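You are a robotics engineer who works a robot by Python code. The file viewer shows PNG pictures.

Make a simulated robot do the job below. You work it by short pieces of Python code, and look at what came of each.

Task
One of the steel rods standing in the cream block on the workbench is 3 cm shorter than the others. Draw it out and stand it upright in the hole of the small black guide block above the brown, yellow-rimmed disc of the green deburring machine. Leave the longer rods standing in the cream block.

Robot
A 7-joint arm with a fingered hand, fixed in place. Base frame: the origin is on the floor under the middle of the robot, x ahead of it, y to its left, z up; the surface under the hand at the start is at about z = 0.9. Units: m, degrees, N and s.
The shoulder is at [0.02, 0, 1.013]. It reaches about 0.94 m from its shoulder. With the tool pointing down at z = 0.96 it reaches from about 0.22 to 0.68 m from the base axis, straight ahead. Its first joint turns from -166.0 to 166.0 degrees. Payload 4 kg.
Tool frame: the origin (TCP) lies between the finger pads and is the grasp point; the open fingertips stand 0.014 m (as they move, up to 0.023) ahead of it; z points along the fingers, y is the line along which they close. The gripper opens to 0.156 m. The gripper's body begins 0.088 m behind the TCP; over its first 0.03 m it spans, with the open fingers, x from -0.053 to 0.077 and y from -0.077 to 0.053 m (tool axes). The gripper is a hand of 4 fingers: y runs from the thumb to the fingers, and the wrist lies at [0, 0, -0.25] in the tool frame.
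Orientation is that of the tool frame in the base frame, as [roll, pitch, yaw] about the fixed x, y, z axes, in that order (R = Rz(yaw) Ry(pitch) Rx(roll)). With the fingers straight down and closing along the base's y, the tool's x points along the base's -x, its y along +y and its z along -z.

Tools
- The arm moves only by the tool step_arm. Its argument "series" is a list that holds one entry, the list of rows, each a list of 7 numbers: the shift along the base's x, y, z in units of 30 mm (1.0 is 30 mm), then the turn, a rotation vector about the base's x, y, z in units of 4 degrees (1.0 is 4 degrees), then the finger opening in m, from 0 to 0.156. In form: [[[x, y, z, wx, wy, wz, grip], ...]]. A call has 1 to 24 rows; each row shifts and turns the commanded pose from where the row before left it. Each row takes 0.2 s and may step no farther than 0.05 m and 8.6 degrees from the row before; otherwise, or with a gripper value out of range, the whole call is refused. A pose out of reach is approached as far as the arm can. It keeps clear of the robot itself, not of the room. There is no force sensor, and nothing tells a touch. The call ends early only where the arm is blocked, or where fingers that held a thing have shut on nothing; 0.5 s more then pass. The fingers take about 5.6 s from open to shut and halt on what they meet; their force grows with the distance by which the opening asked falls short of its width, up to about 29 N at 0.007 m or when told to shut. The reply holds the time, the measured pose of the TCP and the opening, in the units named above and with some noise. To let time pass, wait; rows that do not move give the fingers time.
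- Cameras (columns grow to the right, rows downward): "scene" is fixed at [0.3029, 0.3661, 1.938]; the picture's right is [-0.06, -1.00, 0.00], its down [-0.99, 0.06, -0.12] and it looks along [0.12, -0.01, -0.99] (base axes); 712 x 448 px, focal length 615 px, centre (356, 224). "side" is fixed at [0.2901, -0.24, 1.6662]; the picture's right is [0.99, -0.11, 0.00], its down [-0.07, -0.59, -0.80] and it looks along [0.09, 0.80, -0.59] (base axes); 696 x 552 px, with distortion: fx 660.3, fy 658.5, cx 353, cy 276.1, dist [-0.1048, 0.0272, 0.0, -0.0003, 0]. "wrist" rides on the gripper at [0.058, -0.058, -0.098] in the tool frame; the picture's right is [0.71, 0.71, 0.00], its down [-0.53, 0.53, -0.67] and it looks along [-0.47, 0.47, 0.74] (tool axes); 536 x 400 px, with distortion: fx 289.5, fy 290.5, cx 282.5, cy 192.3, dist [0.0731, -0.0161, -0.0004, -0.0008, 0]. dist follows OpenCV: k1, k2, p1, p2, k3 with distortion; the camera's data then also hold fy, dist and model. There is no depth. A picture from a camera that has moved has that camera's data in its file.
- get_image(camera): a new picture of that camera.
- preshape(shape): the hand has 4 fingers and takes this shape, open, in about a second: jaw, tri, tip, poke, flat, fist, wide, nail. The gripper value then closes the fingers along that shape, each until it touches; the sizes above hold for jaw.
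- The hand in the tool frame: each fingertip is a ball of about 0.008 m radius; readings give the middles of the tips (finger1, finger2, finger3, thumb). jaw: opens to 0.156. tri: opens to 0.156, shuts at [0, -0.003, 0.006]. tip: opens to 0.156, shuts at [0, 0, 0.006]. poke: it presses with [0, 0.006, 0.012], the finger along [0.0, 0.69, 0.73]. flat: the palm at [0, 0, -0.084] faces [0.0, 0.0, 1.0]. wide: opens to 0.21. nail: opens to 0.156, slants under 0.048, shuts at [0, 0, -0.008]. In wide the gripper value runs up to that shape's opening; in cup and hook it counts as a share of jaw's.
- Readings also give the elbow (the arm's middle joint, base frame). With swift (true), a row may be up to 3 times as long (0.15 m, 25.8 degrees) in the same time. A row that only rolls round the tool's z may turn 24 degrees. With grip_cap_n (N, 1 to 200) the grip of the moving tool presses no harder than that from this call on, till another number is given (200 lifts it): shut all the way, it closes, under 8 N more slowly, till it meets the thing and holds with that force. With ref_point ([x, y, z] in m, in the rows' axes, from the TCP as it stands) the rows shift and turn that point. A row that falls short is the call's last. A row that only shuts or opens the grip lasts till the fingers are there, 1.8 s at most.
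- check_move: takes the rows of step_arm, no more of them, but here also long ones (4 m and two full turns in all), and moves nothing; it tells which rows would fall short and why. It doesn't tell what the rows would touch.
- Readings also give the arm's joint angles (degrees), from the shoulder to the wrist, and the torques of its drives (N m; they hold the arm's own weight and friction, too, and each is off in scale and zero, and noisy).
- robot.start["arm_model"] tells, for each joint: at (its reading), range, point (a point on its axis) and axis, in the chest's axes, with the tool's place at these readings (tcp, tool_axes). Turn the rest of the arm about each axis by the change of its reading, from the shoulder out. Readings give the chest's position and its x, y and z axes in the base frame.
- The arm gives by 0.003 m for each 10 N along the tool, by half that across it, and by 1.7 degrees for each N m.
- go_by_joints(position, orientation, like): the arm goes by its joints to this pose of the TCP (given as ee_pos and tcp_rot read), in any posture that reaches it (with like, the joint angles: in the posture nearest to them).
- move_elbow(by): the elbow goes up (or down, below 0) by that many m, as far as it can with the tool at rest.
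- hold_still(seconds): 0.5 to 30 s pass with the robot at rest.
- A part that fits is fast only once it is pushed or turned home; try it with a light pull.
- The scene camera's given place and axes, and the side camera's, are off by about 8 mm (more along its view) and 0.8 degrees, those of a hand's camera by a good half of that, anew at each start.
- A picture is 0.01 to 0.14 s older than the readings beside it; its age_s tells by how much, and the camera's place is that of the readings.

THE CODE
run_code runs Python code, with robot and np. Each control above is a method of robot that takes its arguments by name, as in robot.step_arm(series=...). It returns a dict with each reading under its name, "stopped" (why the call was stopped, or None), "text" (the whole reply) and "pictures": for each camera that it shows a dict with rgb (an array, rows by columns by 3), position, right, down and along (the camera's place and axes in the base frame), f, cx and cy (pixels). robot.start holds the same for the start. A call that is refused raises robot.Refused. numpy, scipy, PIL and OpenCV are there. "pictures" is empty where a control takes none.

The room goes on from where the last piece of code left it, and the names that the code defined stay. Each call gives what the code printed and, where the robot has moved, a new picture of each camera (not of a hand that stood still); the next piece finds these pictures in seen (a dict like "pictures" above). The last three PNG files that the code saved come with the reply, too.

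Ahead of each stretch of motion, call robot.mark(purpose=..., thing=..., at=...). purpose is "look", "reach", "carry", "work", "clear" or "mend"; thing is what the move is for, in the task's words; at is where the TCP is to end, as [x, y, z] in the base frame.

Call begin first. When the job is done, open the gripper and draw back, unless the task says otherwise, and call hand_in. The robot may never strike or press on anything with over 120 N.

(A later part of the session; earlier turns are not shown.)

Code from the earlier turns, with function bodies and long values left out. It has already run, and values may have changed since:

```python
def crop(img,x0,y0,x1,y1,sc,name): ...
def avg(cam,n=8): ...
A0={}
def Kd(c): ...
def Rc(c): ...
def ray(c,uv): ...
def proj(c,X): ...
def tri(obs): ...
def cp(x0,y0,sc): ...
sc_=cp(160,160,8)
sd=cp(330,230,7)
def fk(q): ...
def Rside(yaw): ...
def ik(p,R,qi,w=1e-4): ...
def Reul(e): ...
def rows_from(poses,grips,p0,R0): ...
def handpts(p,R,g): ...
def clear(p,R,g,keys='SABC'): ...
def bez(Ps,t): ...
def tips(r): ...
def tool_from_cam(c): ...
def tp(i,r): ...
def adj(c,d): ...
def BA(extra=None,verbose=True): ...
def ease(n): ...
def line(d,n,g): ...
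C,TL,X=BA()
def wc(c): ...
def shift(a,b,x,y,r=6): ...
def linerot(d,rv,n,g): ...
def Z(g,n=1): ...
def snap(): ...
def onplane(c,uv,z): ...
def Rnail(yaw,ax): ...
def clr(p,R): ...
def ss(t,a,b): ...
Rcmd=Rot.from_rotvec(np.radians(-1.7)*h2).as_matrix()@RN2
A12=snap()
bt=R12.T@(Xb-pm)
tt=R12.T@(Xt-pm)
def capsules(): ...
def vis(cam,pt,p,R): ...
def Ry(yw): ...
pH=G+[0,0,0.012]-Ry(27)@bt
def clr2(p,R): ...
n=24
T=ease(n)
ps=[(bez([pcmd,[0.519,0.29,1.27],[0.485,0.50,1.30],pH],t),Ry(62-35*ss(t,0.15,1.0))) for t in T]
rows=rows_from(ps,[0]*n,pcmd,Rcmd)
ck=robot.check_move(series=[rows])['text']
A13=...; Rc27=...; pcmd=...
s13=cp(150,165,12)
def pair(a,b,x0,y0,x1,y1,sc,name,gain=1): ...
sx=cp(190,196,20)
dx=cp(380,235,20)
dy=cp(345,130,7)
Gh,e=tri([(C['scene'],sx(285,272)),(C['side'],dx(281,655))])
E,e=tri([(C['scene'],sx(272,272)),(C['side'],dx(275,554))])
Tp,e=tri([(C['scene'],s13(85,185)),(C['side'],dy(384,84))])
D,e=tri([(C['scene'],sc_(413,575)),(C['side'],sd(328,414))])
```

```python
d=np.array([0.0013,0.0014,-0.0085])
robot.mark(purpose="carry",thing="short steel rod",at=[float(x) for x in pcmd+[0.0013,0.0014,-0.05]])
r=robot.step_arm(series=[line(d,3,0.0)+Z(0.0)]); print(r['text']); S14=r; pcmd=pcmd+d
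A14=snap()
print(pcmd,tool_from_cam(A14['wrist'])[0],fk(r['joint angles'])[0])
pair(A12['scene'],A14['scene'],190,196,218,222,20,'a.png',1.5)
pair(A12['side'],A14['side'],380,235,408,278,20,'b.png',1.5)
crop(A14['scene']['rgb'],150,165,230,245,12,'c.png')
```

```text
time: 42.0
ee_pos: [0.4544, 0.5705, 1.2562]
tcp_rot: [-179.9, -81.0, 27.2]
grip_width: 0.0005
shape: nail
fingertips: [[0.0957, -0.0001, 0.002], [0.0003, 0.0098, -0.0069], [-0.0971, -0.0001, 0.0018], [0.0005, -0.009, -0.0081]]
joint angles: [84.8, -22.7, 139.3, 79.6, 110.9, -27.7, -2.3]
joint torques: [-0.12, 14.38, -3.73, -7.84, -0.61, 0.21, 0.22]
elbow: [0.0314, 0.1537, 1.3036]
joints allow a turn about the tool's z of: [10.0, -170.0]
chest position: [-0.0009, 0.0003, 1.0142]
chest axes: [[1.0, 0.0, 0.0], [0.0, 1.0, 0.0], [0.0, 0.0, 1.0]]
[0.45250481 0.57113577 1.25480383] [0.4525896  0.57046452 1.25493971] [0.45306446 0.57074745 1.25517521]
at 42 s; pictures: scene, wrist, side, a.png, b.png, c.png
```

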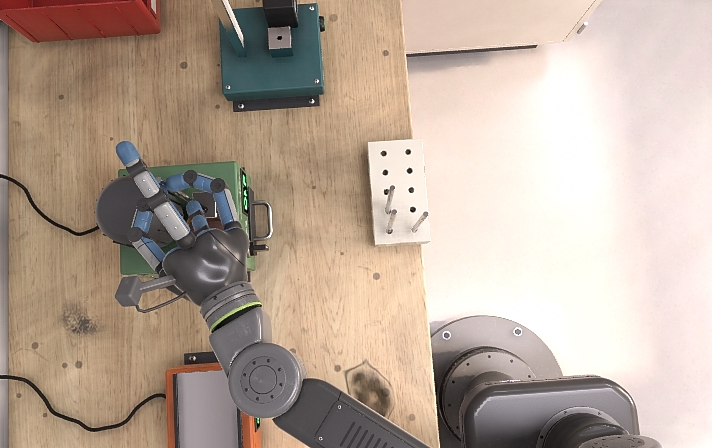

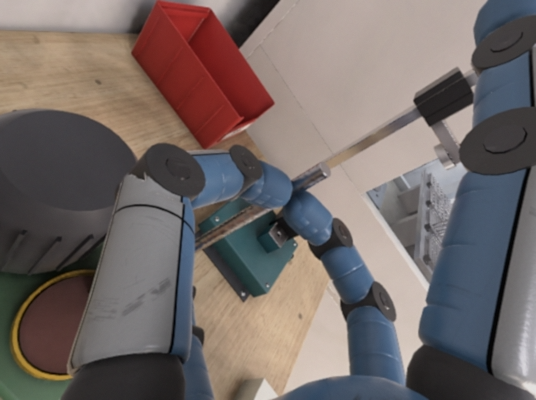

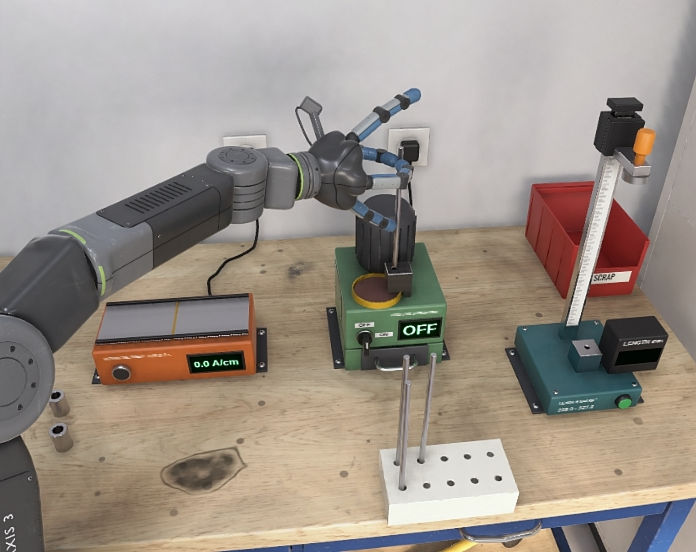

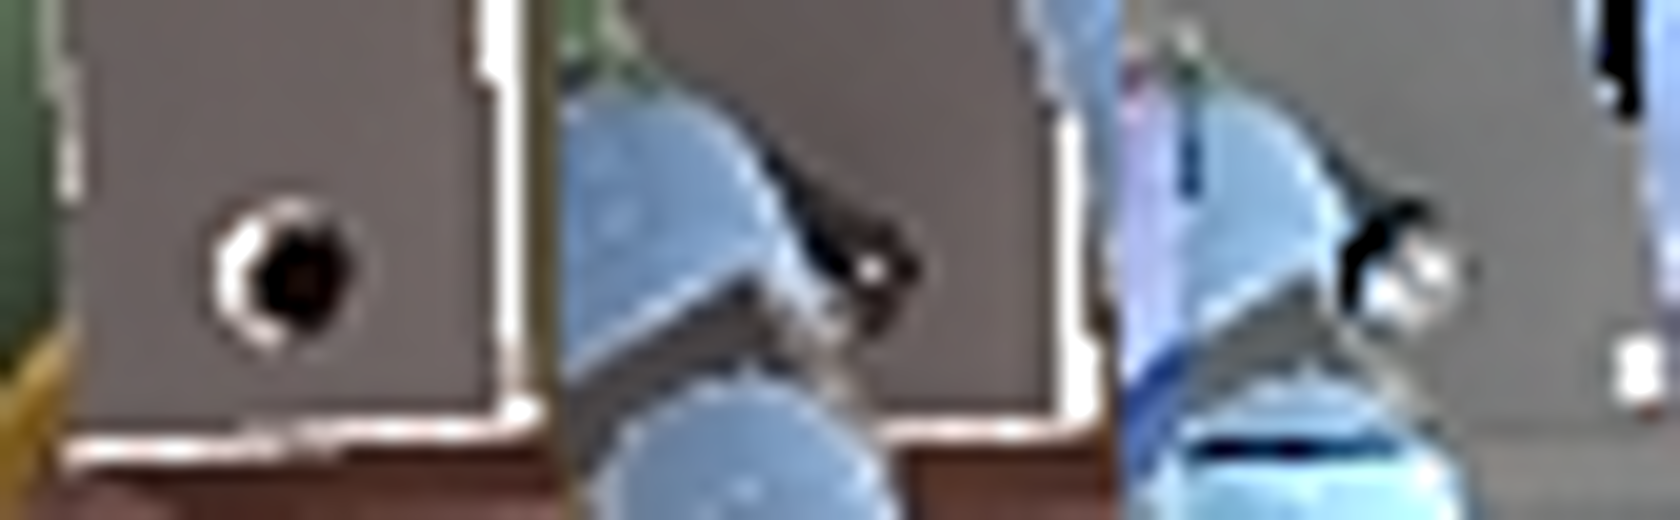

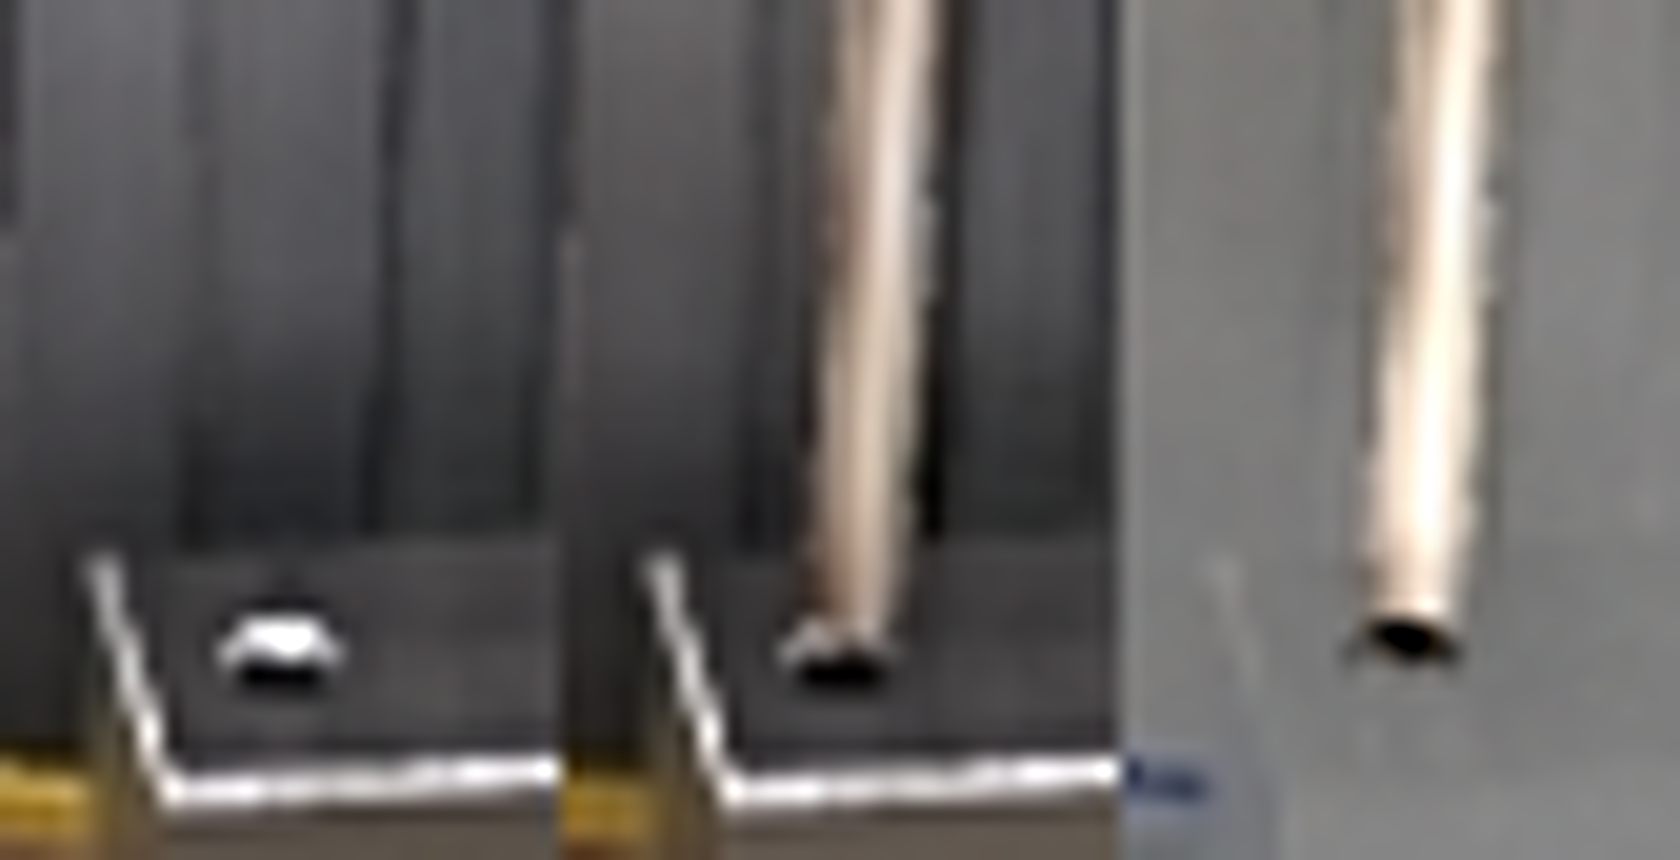

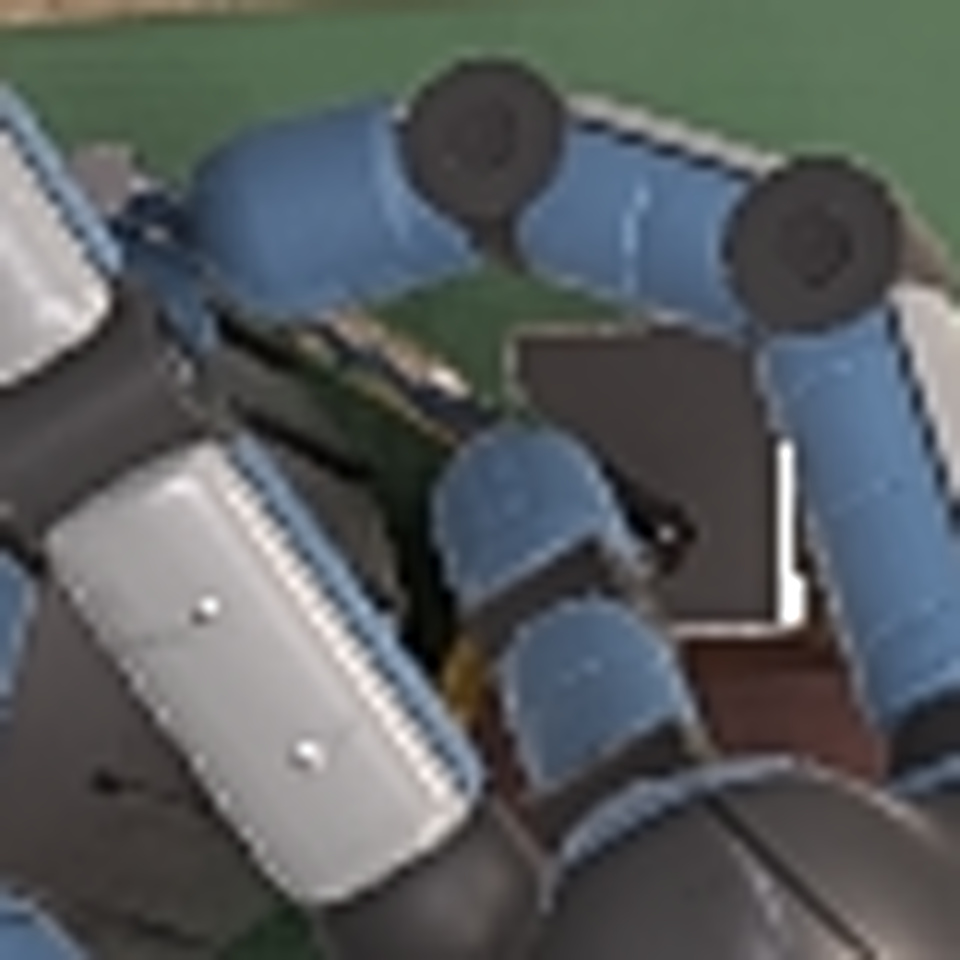

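```python
steps=np.array([[-0.0006,0.0002,-0.001],[0,0,-0.002],[0,0,-0.003],[0,0,-0.003],[0,0,-0.003]])
r=robot.step_arm(series=[[[*map(float,x/0.03),0,0,0,0.0] for x in steps]]); print(r['text']); S15=r; pcmd=pcmd+steps.sum(0)
A15=snap()
print(pcmd,tool_from_cam(A15['wrist'])[0],fk(r['joint angles'])[0])
crop(A15['wrist']['rgb'],190,100,390,300,5,'a.png')
pair(A12['side'],A15['side'],380,235,408,278,20,'b.png',1.5)
crop(A15['side']['rgb'],345,130,435,310,6,'c.png')
```

```text
time: 43.5
ee_pos: [0.4522, 0.5723, 1.2428]
tcp_rot: [-179.9, -81.0, 27.0]
grip_width: 0.0005
shape: nail
fingertips: [[0.0957, -0.0001, 0.002], [0.0003, 0.0098, -0.0069], [-0.0971, -0.0001, 0.0018], [0.0005, -0.009, -0.0081]]
joint angles: [86.6, -22.4, 142.3, 81.1, 106.1, -28.3, 2.1]
joint torques: [-0.39, 14.15, -3.89, -7.66, -0.53, 0.08, 0.19]
elbow: [0.0339, 0.1523, 1.3051]
joints allow a turn about the tool's z of: [10.0, -170.0]
chest position: [-0.0009, 0.0003, 1.0142]
chest axes: [[1.0, 0.0, 0.0], [0.0, 1.0, 0.0], [0.0, 0.0, 1.0]]
[0.45190481 0.57133577 1.24280383] [0.45179433 0.57217955 1.24262716] [0.45269042 0.57174211 1.24345761]
at 43 s; pictures: scene, wrist, side, a.png, b.png, c.png
```

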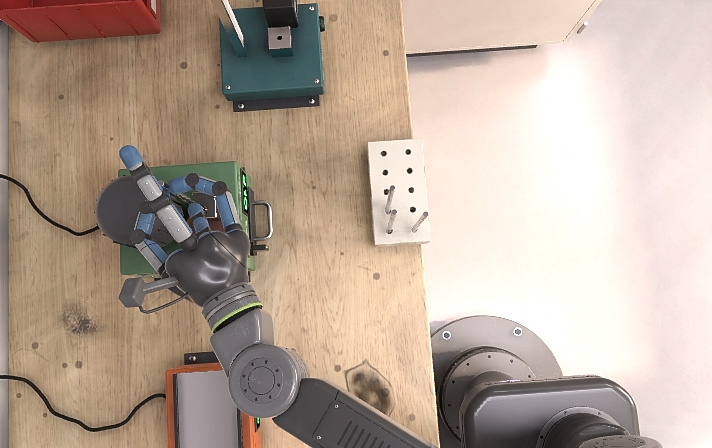

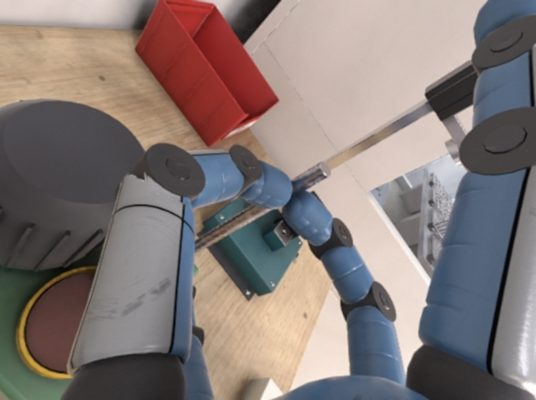

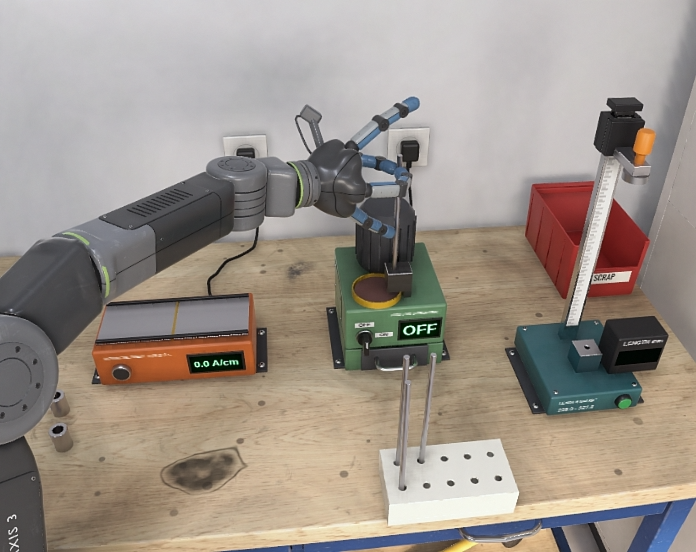

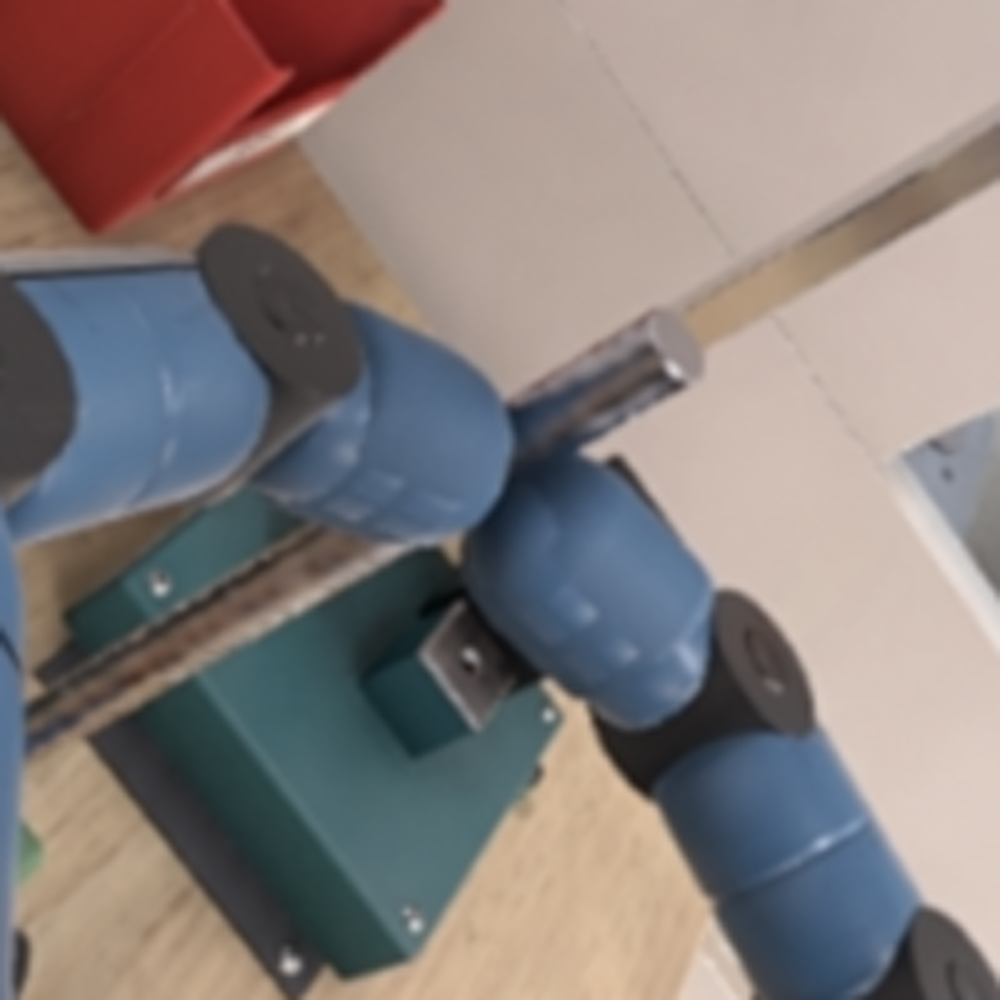

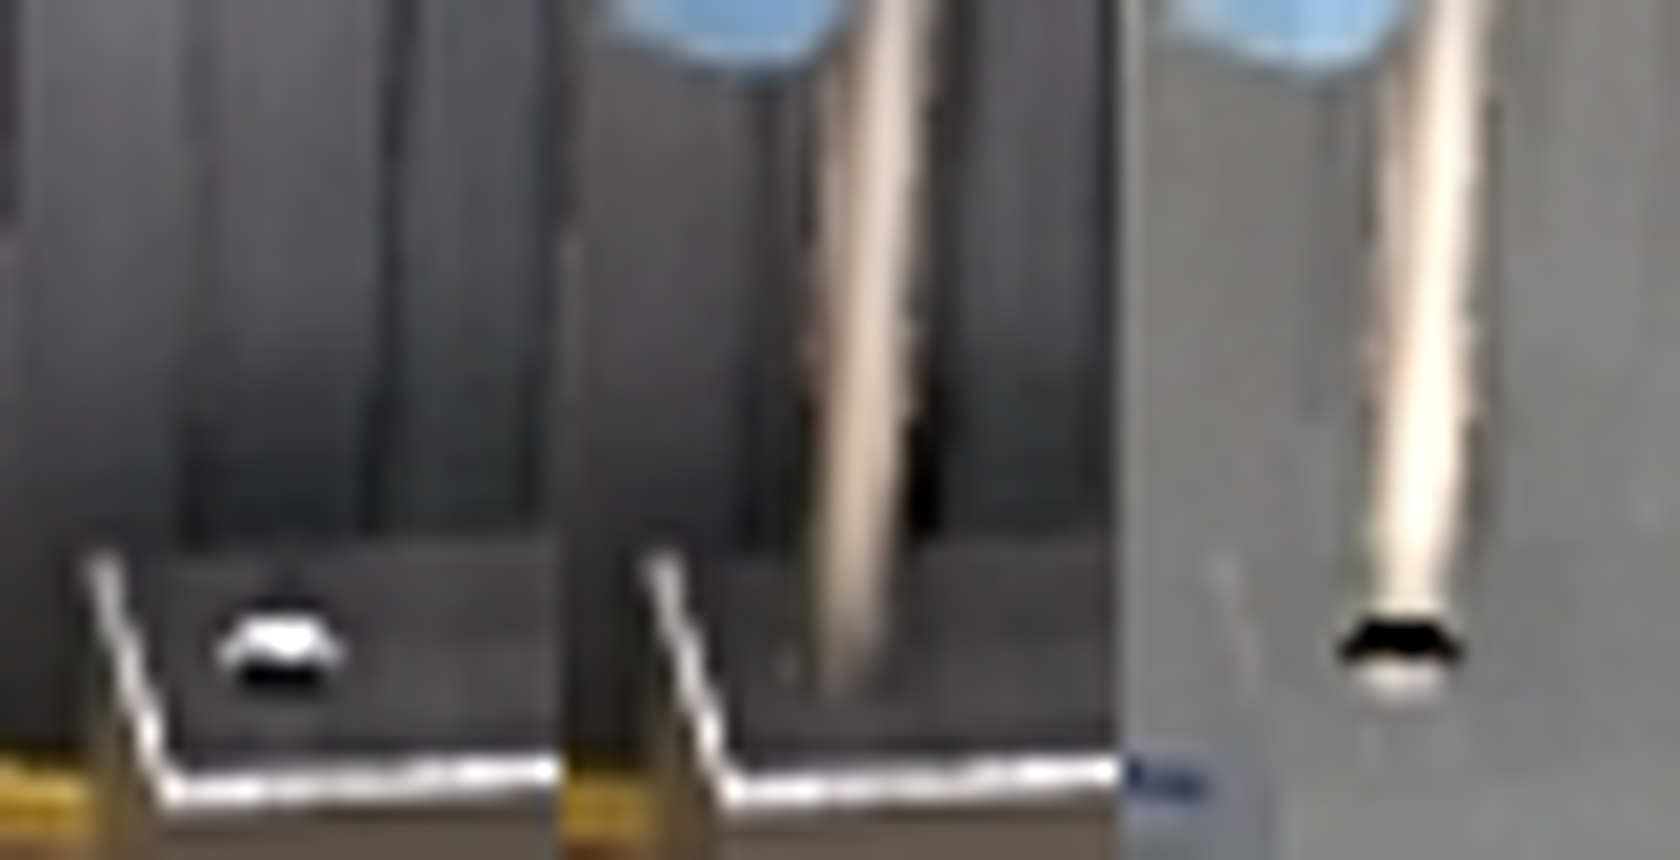

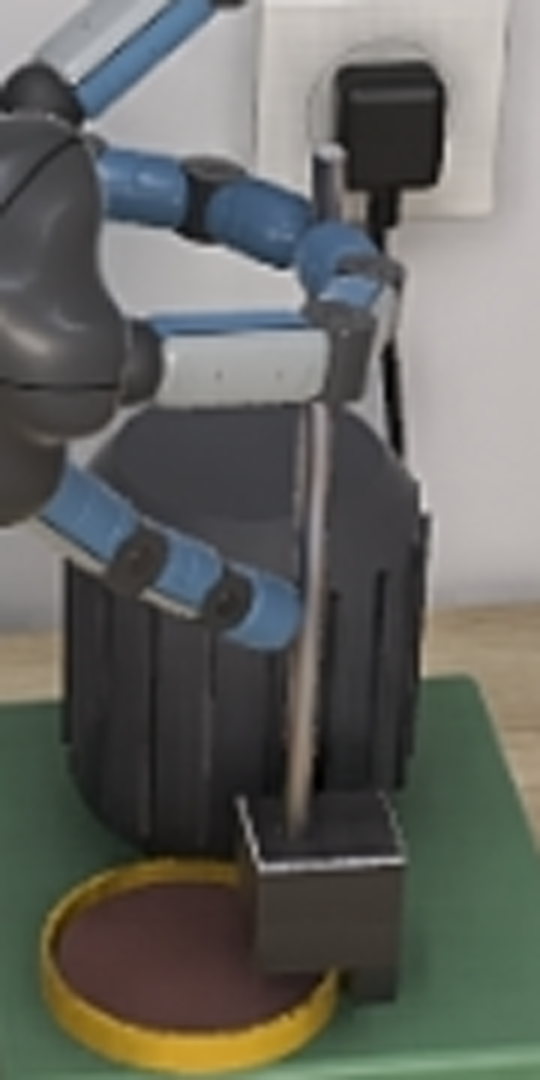

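```python
zs=[0.003,0.005,0.006,0.006,0.005,0.003,0.002,0.001]
steps=np.array([[-0.0004/8,-0.0003/8,-z] for z in zs])
robot.mark(purpose="carry",thing="short steel rod",at=[float(x) for x in pcmd+steps.sum(0)])
r=robot.step_arm(series=[[[*map(float,x/0.03),0,0,0,0.0] for x in steps]]); print(r['text']); S16=r; pcmd=pcmd+steps.sum(0)
A16=snap()
print(pcmd,tool_from_cam(A16['wrist'])[0],fk(r['joint angles'])[0])
crop(A16['wrist']['rgb'],190,100,390,300,5,'a.png')
crop(A16['side']['rgb'],345,130,435,310,6,'c.png')
```

```text
time: 45.5
ee_pos: [0.4527, 0.5713, 1.2121]
tcp_rot: [179.9, -81.0, 27.3]
grip_width: 0.0005
shape: nail
fingertips: [[0.0947, -0.0002, 0.0024], [0.0003, 0.0098, -0.0069], [-0.0971, -0.0001, 0.0018], [-0.0004, -0.0092, -0.0065]]
joint angles: [87.4, -22.7, 144.2, 85.2, 97.2, -28.5, 12.0]
joint torques: [-0.67, 14.51, -3.67, -7.77, -0.54, -0.17, 0.26]
elbow: [0.036, 0.1541, 1.3038]
joints allow a turn about the tool's z of: [40.0, -180.0]
chest position: [-0.0009, 0.0003, 1.0142]
chest axes: [[1.0, 0.0, 0.0], [0.0, 1.0, 0.0], [0.0, 0.0, 1.0]]
[0.45150481 0.57103577 1.21180383] [0.45342274 0.57119868 1.21091509] [0.45191219 0.57147007 1.2128605 ]
at 45 s; pictures: scene, wrist, side, a.png, c.png
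```

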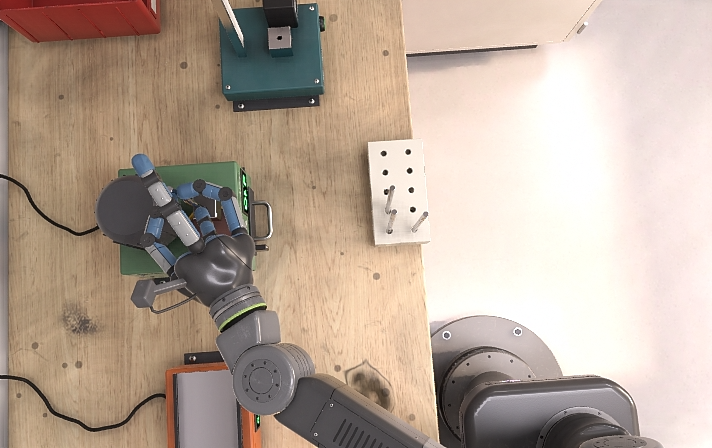

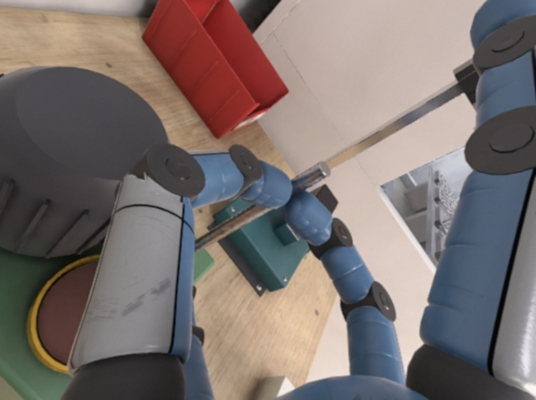

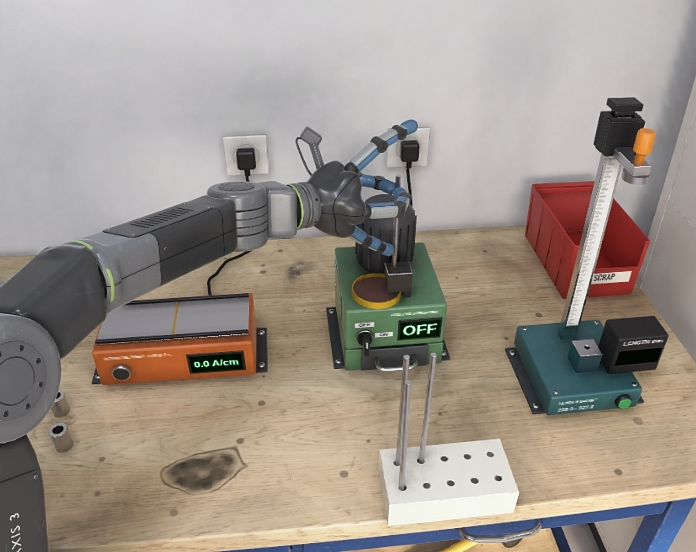

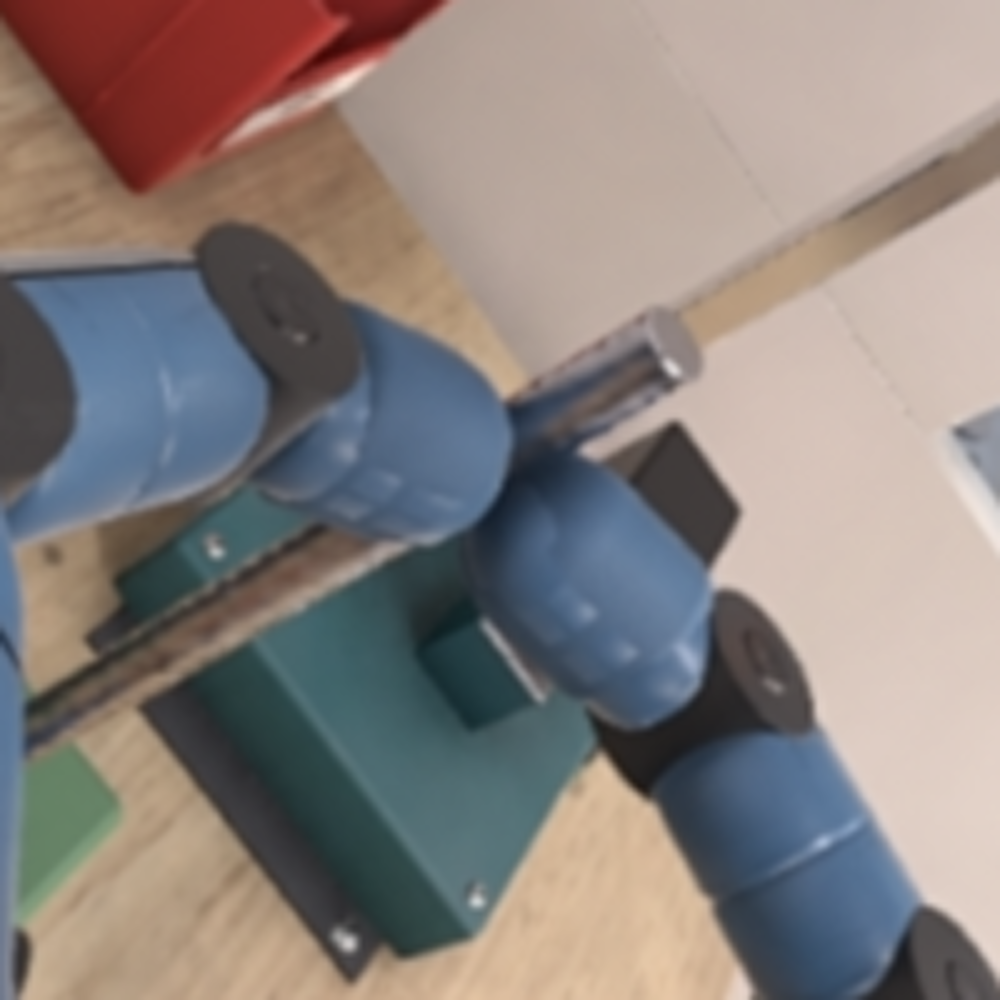

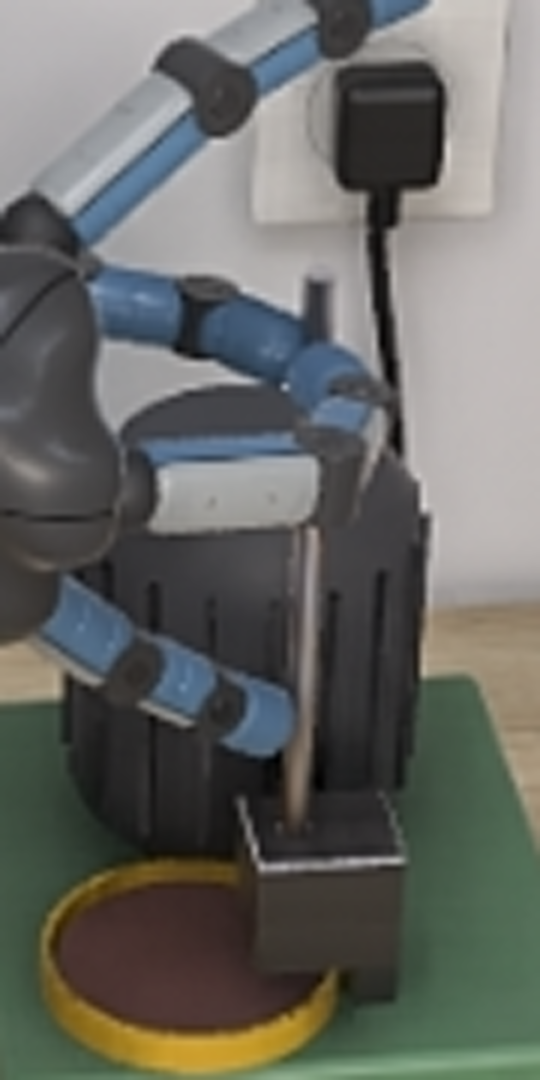

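```python
h27=np.array([np.cos(np.radians(27)),np.sin(np.radians(27)),0])
d=-0.12*h27+np.array([0,0,0.03])
rows=[[0,0,-0.0015/0.03,0,0,0,0.0]]+Z(0.03)+line(d,8,0.04)
ck=robot.check_move(series=[rows])['text']; print(ck)
if ck.startswith('every'):
    robot.mark(purpose="clear",thing="short steel rod",at=[float(x) for x in pcmd+d+[0,0,-0.0015]])
    r=robot.step_arm(series=[rows[:2]]); print(r['text'])
    if r['grip_width']>0.024:
        r=robot.step_arm(series=[rows[2:]]); print(r['text'])
    A17=snap()
    crop(A17['scene']['rgb'],150,165,230,245,12,'a.png')
    crop(A17['side']['rgb'],345,130,435,310,6,'b.png')
    a=np.hstack([A0['side']['rgb'][340:535,370:530],A17['side']['rgb'][340:535,370:530]]); crop(a,0,0,a.shape[1],a.shape[0],4,'c.png')
```

```text
every row is in reach
fingertips at the last pose, as now bent (base frame): [[0.359, 0.525, 1.333], [0.342, 0.506, 1.241], [0.333, 0.512, 1.144], [0.334, 0.522, 1.241]]
time: 47.1
ee_pos: [0.4509, 0.5718, 1.2106]
tcp_rot: [180.0, -81.0, 27.2]
grip_width: 0.0288
shape: nail
fingertips: [[0.1139, -0.0001, -0.0104], [-0.0001, 0.0227, -0.007], [-0.1127, -0.0001, -0.0098], [-0.0004, -0.0227, -0.007]]
joint angles: [87.3, -22.8, 144.1, 85.4, 97.0, -28.4, 12.3]
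joint torques: [-0.12, 14.52, -3.29, -7.81, -0.36, -0.16, 0.16]
elbow: [0.0352, 0.1532, 1.3034]
joints allow a turn about the tool's z of: [40.0, -180.0]
chest position: [-0.0009, 0.0003, 1.0142]
chest axes: [[1.0, 0.0, 0.0], [0.0, 1.0, 0.0], [0.0, 0.0, 1.0]]
time: 49.1
ee_pos: [0.3435, 0.5168, 1.2403]
tcp_rot: [180.0, -80.9, 27.2]
grip_width: 0.0382
shape: nail
fingertips: [[0.1139, -0.0001, -0.0104], [0.0001, 0.0276, -0.0072], [-0.1117, 0.0007, -0.0091], [-0.0004, -0.0276, -0.007]]
joint angles: [51.3, -5.4, 123.9, 101.6, 92.5, -43.8, 11.7]
joint torques: [-0.24, 6.51, -1.53, -8.0, -0.61, -0.26, 0.16]
elbow: [0.0112, 0.0605, 1.3374]
joints allow a turn about the tool's z of: [160.0, -180.0]
chest position: [-0.0009, 0.0003, 1.0142]
chest axes: [[1.0, 0.0, 0.0], [0.0, 1.0, 0.0], [0.0, 0.0, 1.0]]
at 49 s; pictures: scene, wrist, side, a.png, b.png, c.png
```

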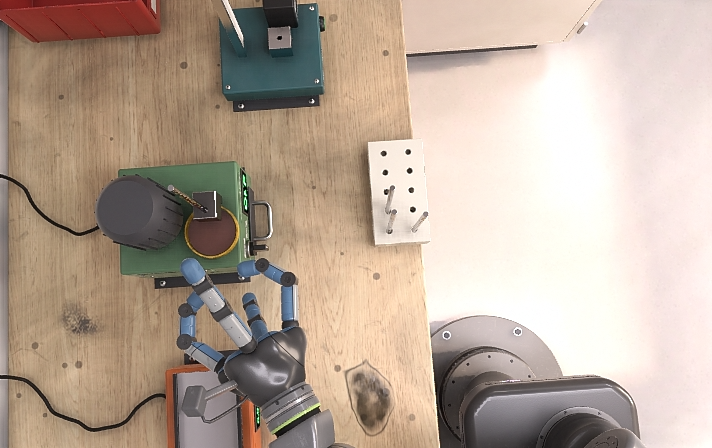

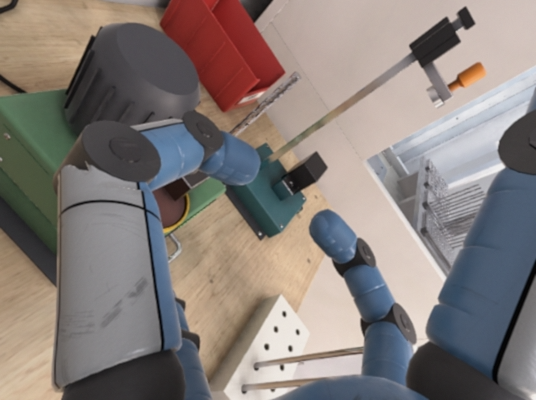

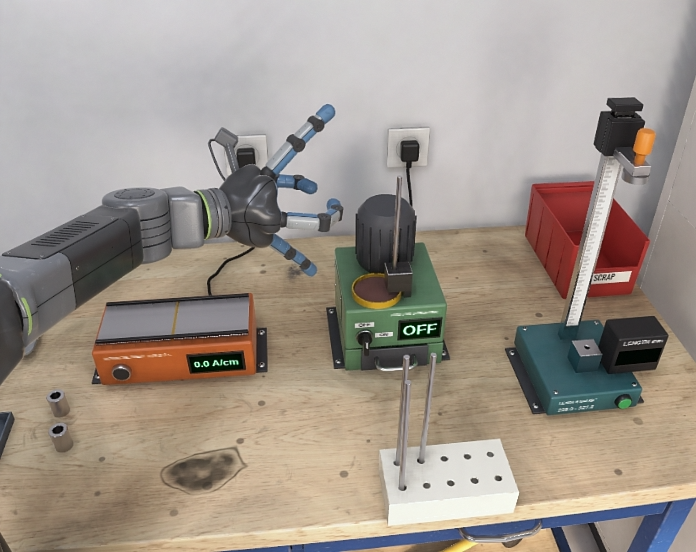

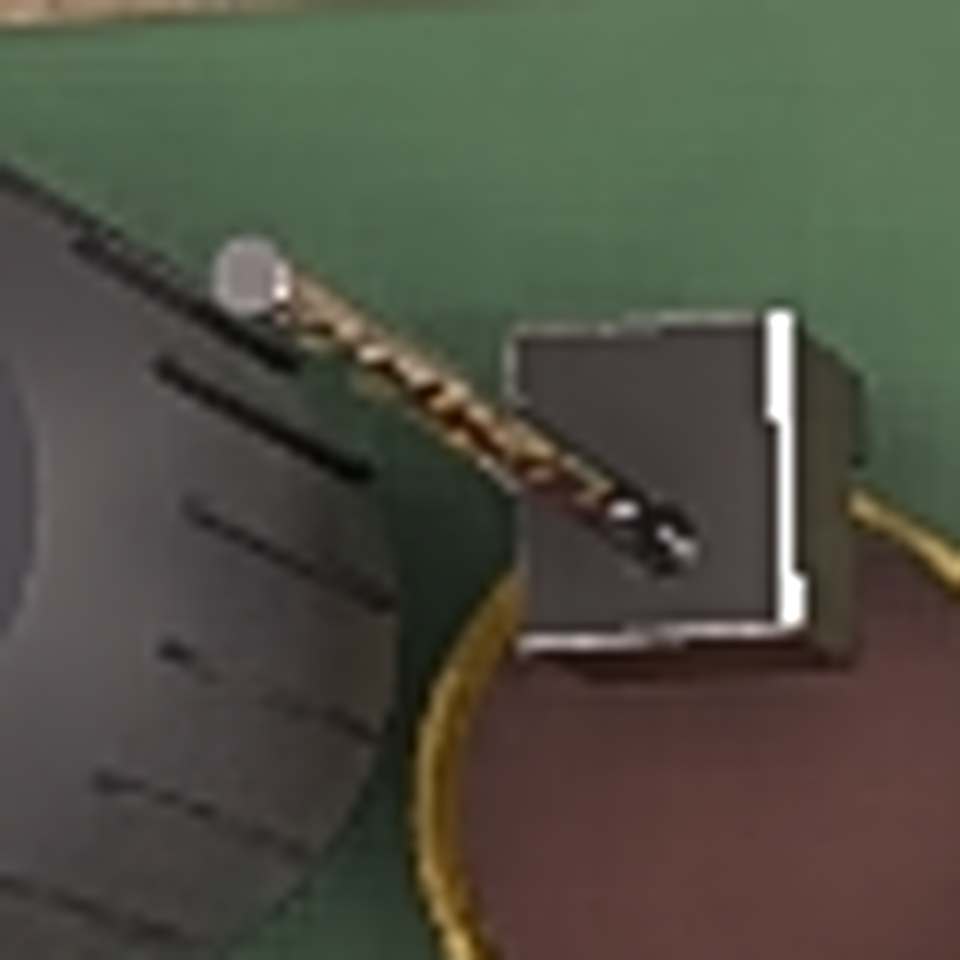

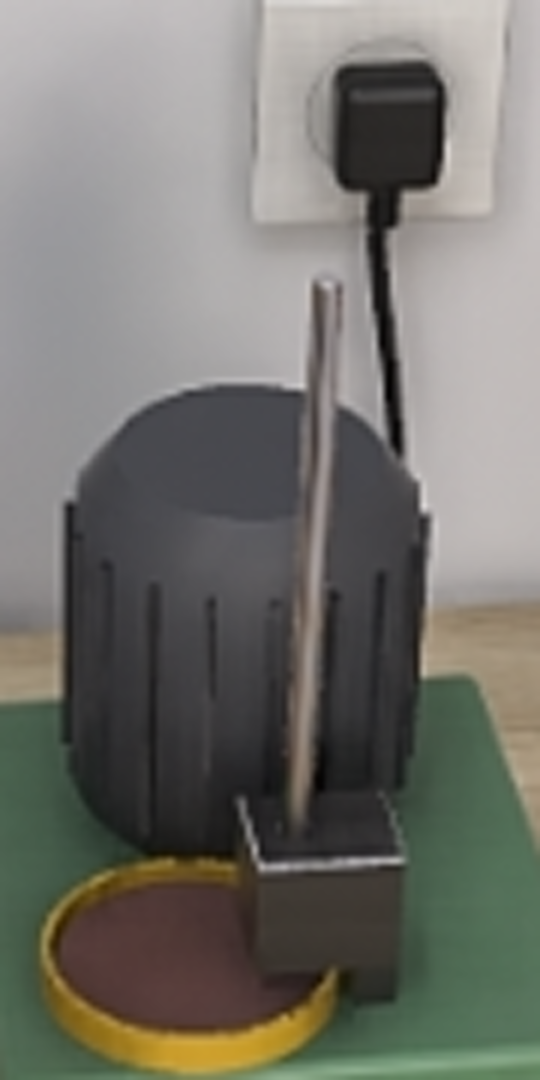

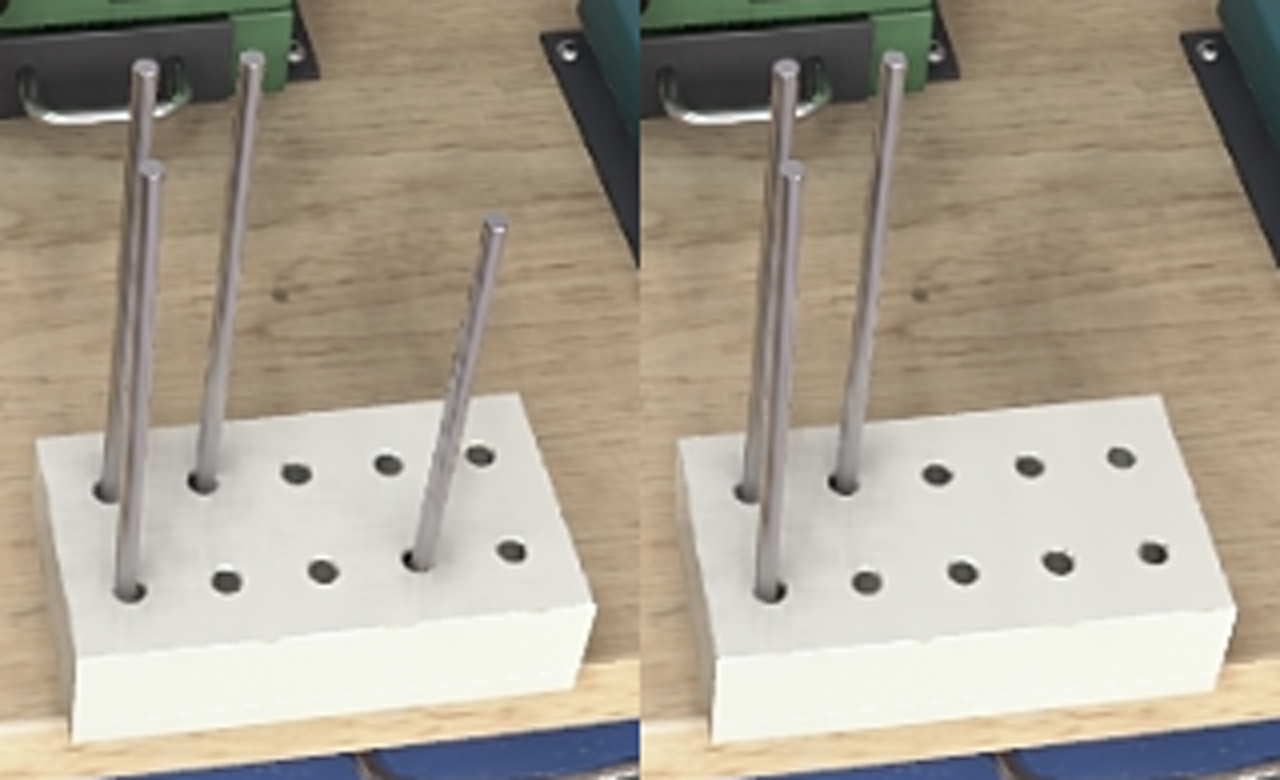

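```python
Tp,e=tri([(C['scene'],s13(248,274)),(C['side'],cp(345,130,6)(328,280))]); v=Tp-Gh
print(Tp,e,'tilt',np.degrees(np.arctan2(np.hypot(*v[:2]),v[2])),'depth',0.198-v[2],'end z',Tp[2]-0.198)
```

```text
[0.45159249 0.5684402  1.23441608] [array([ 0., -0.]), array([-0.,  0.])] tilt 0.7557173309909576 depth 0.04188082390178388 end z 1.0364160785053516
at 49 s; pictures: none, as the robot has not moved
```

Request:
hand_in()

```text
Handed in.
```

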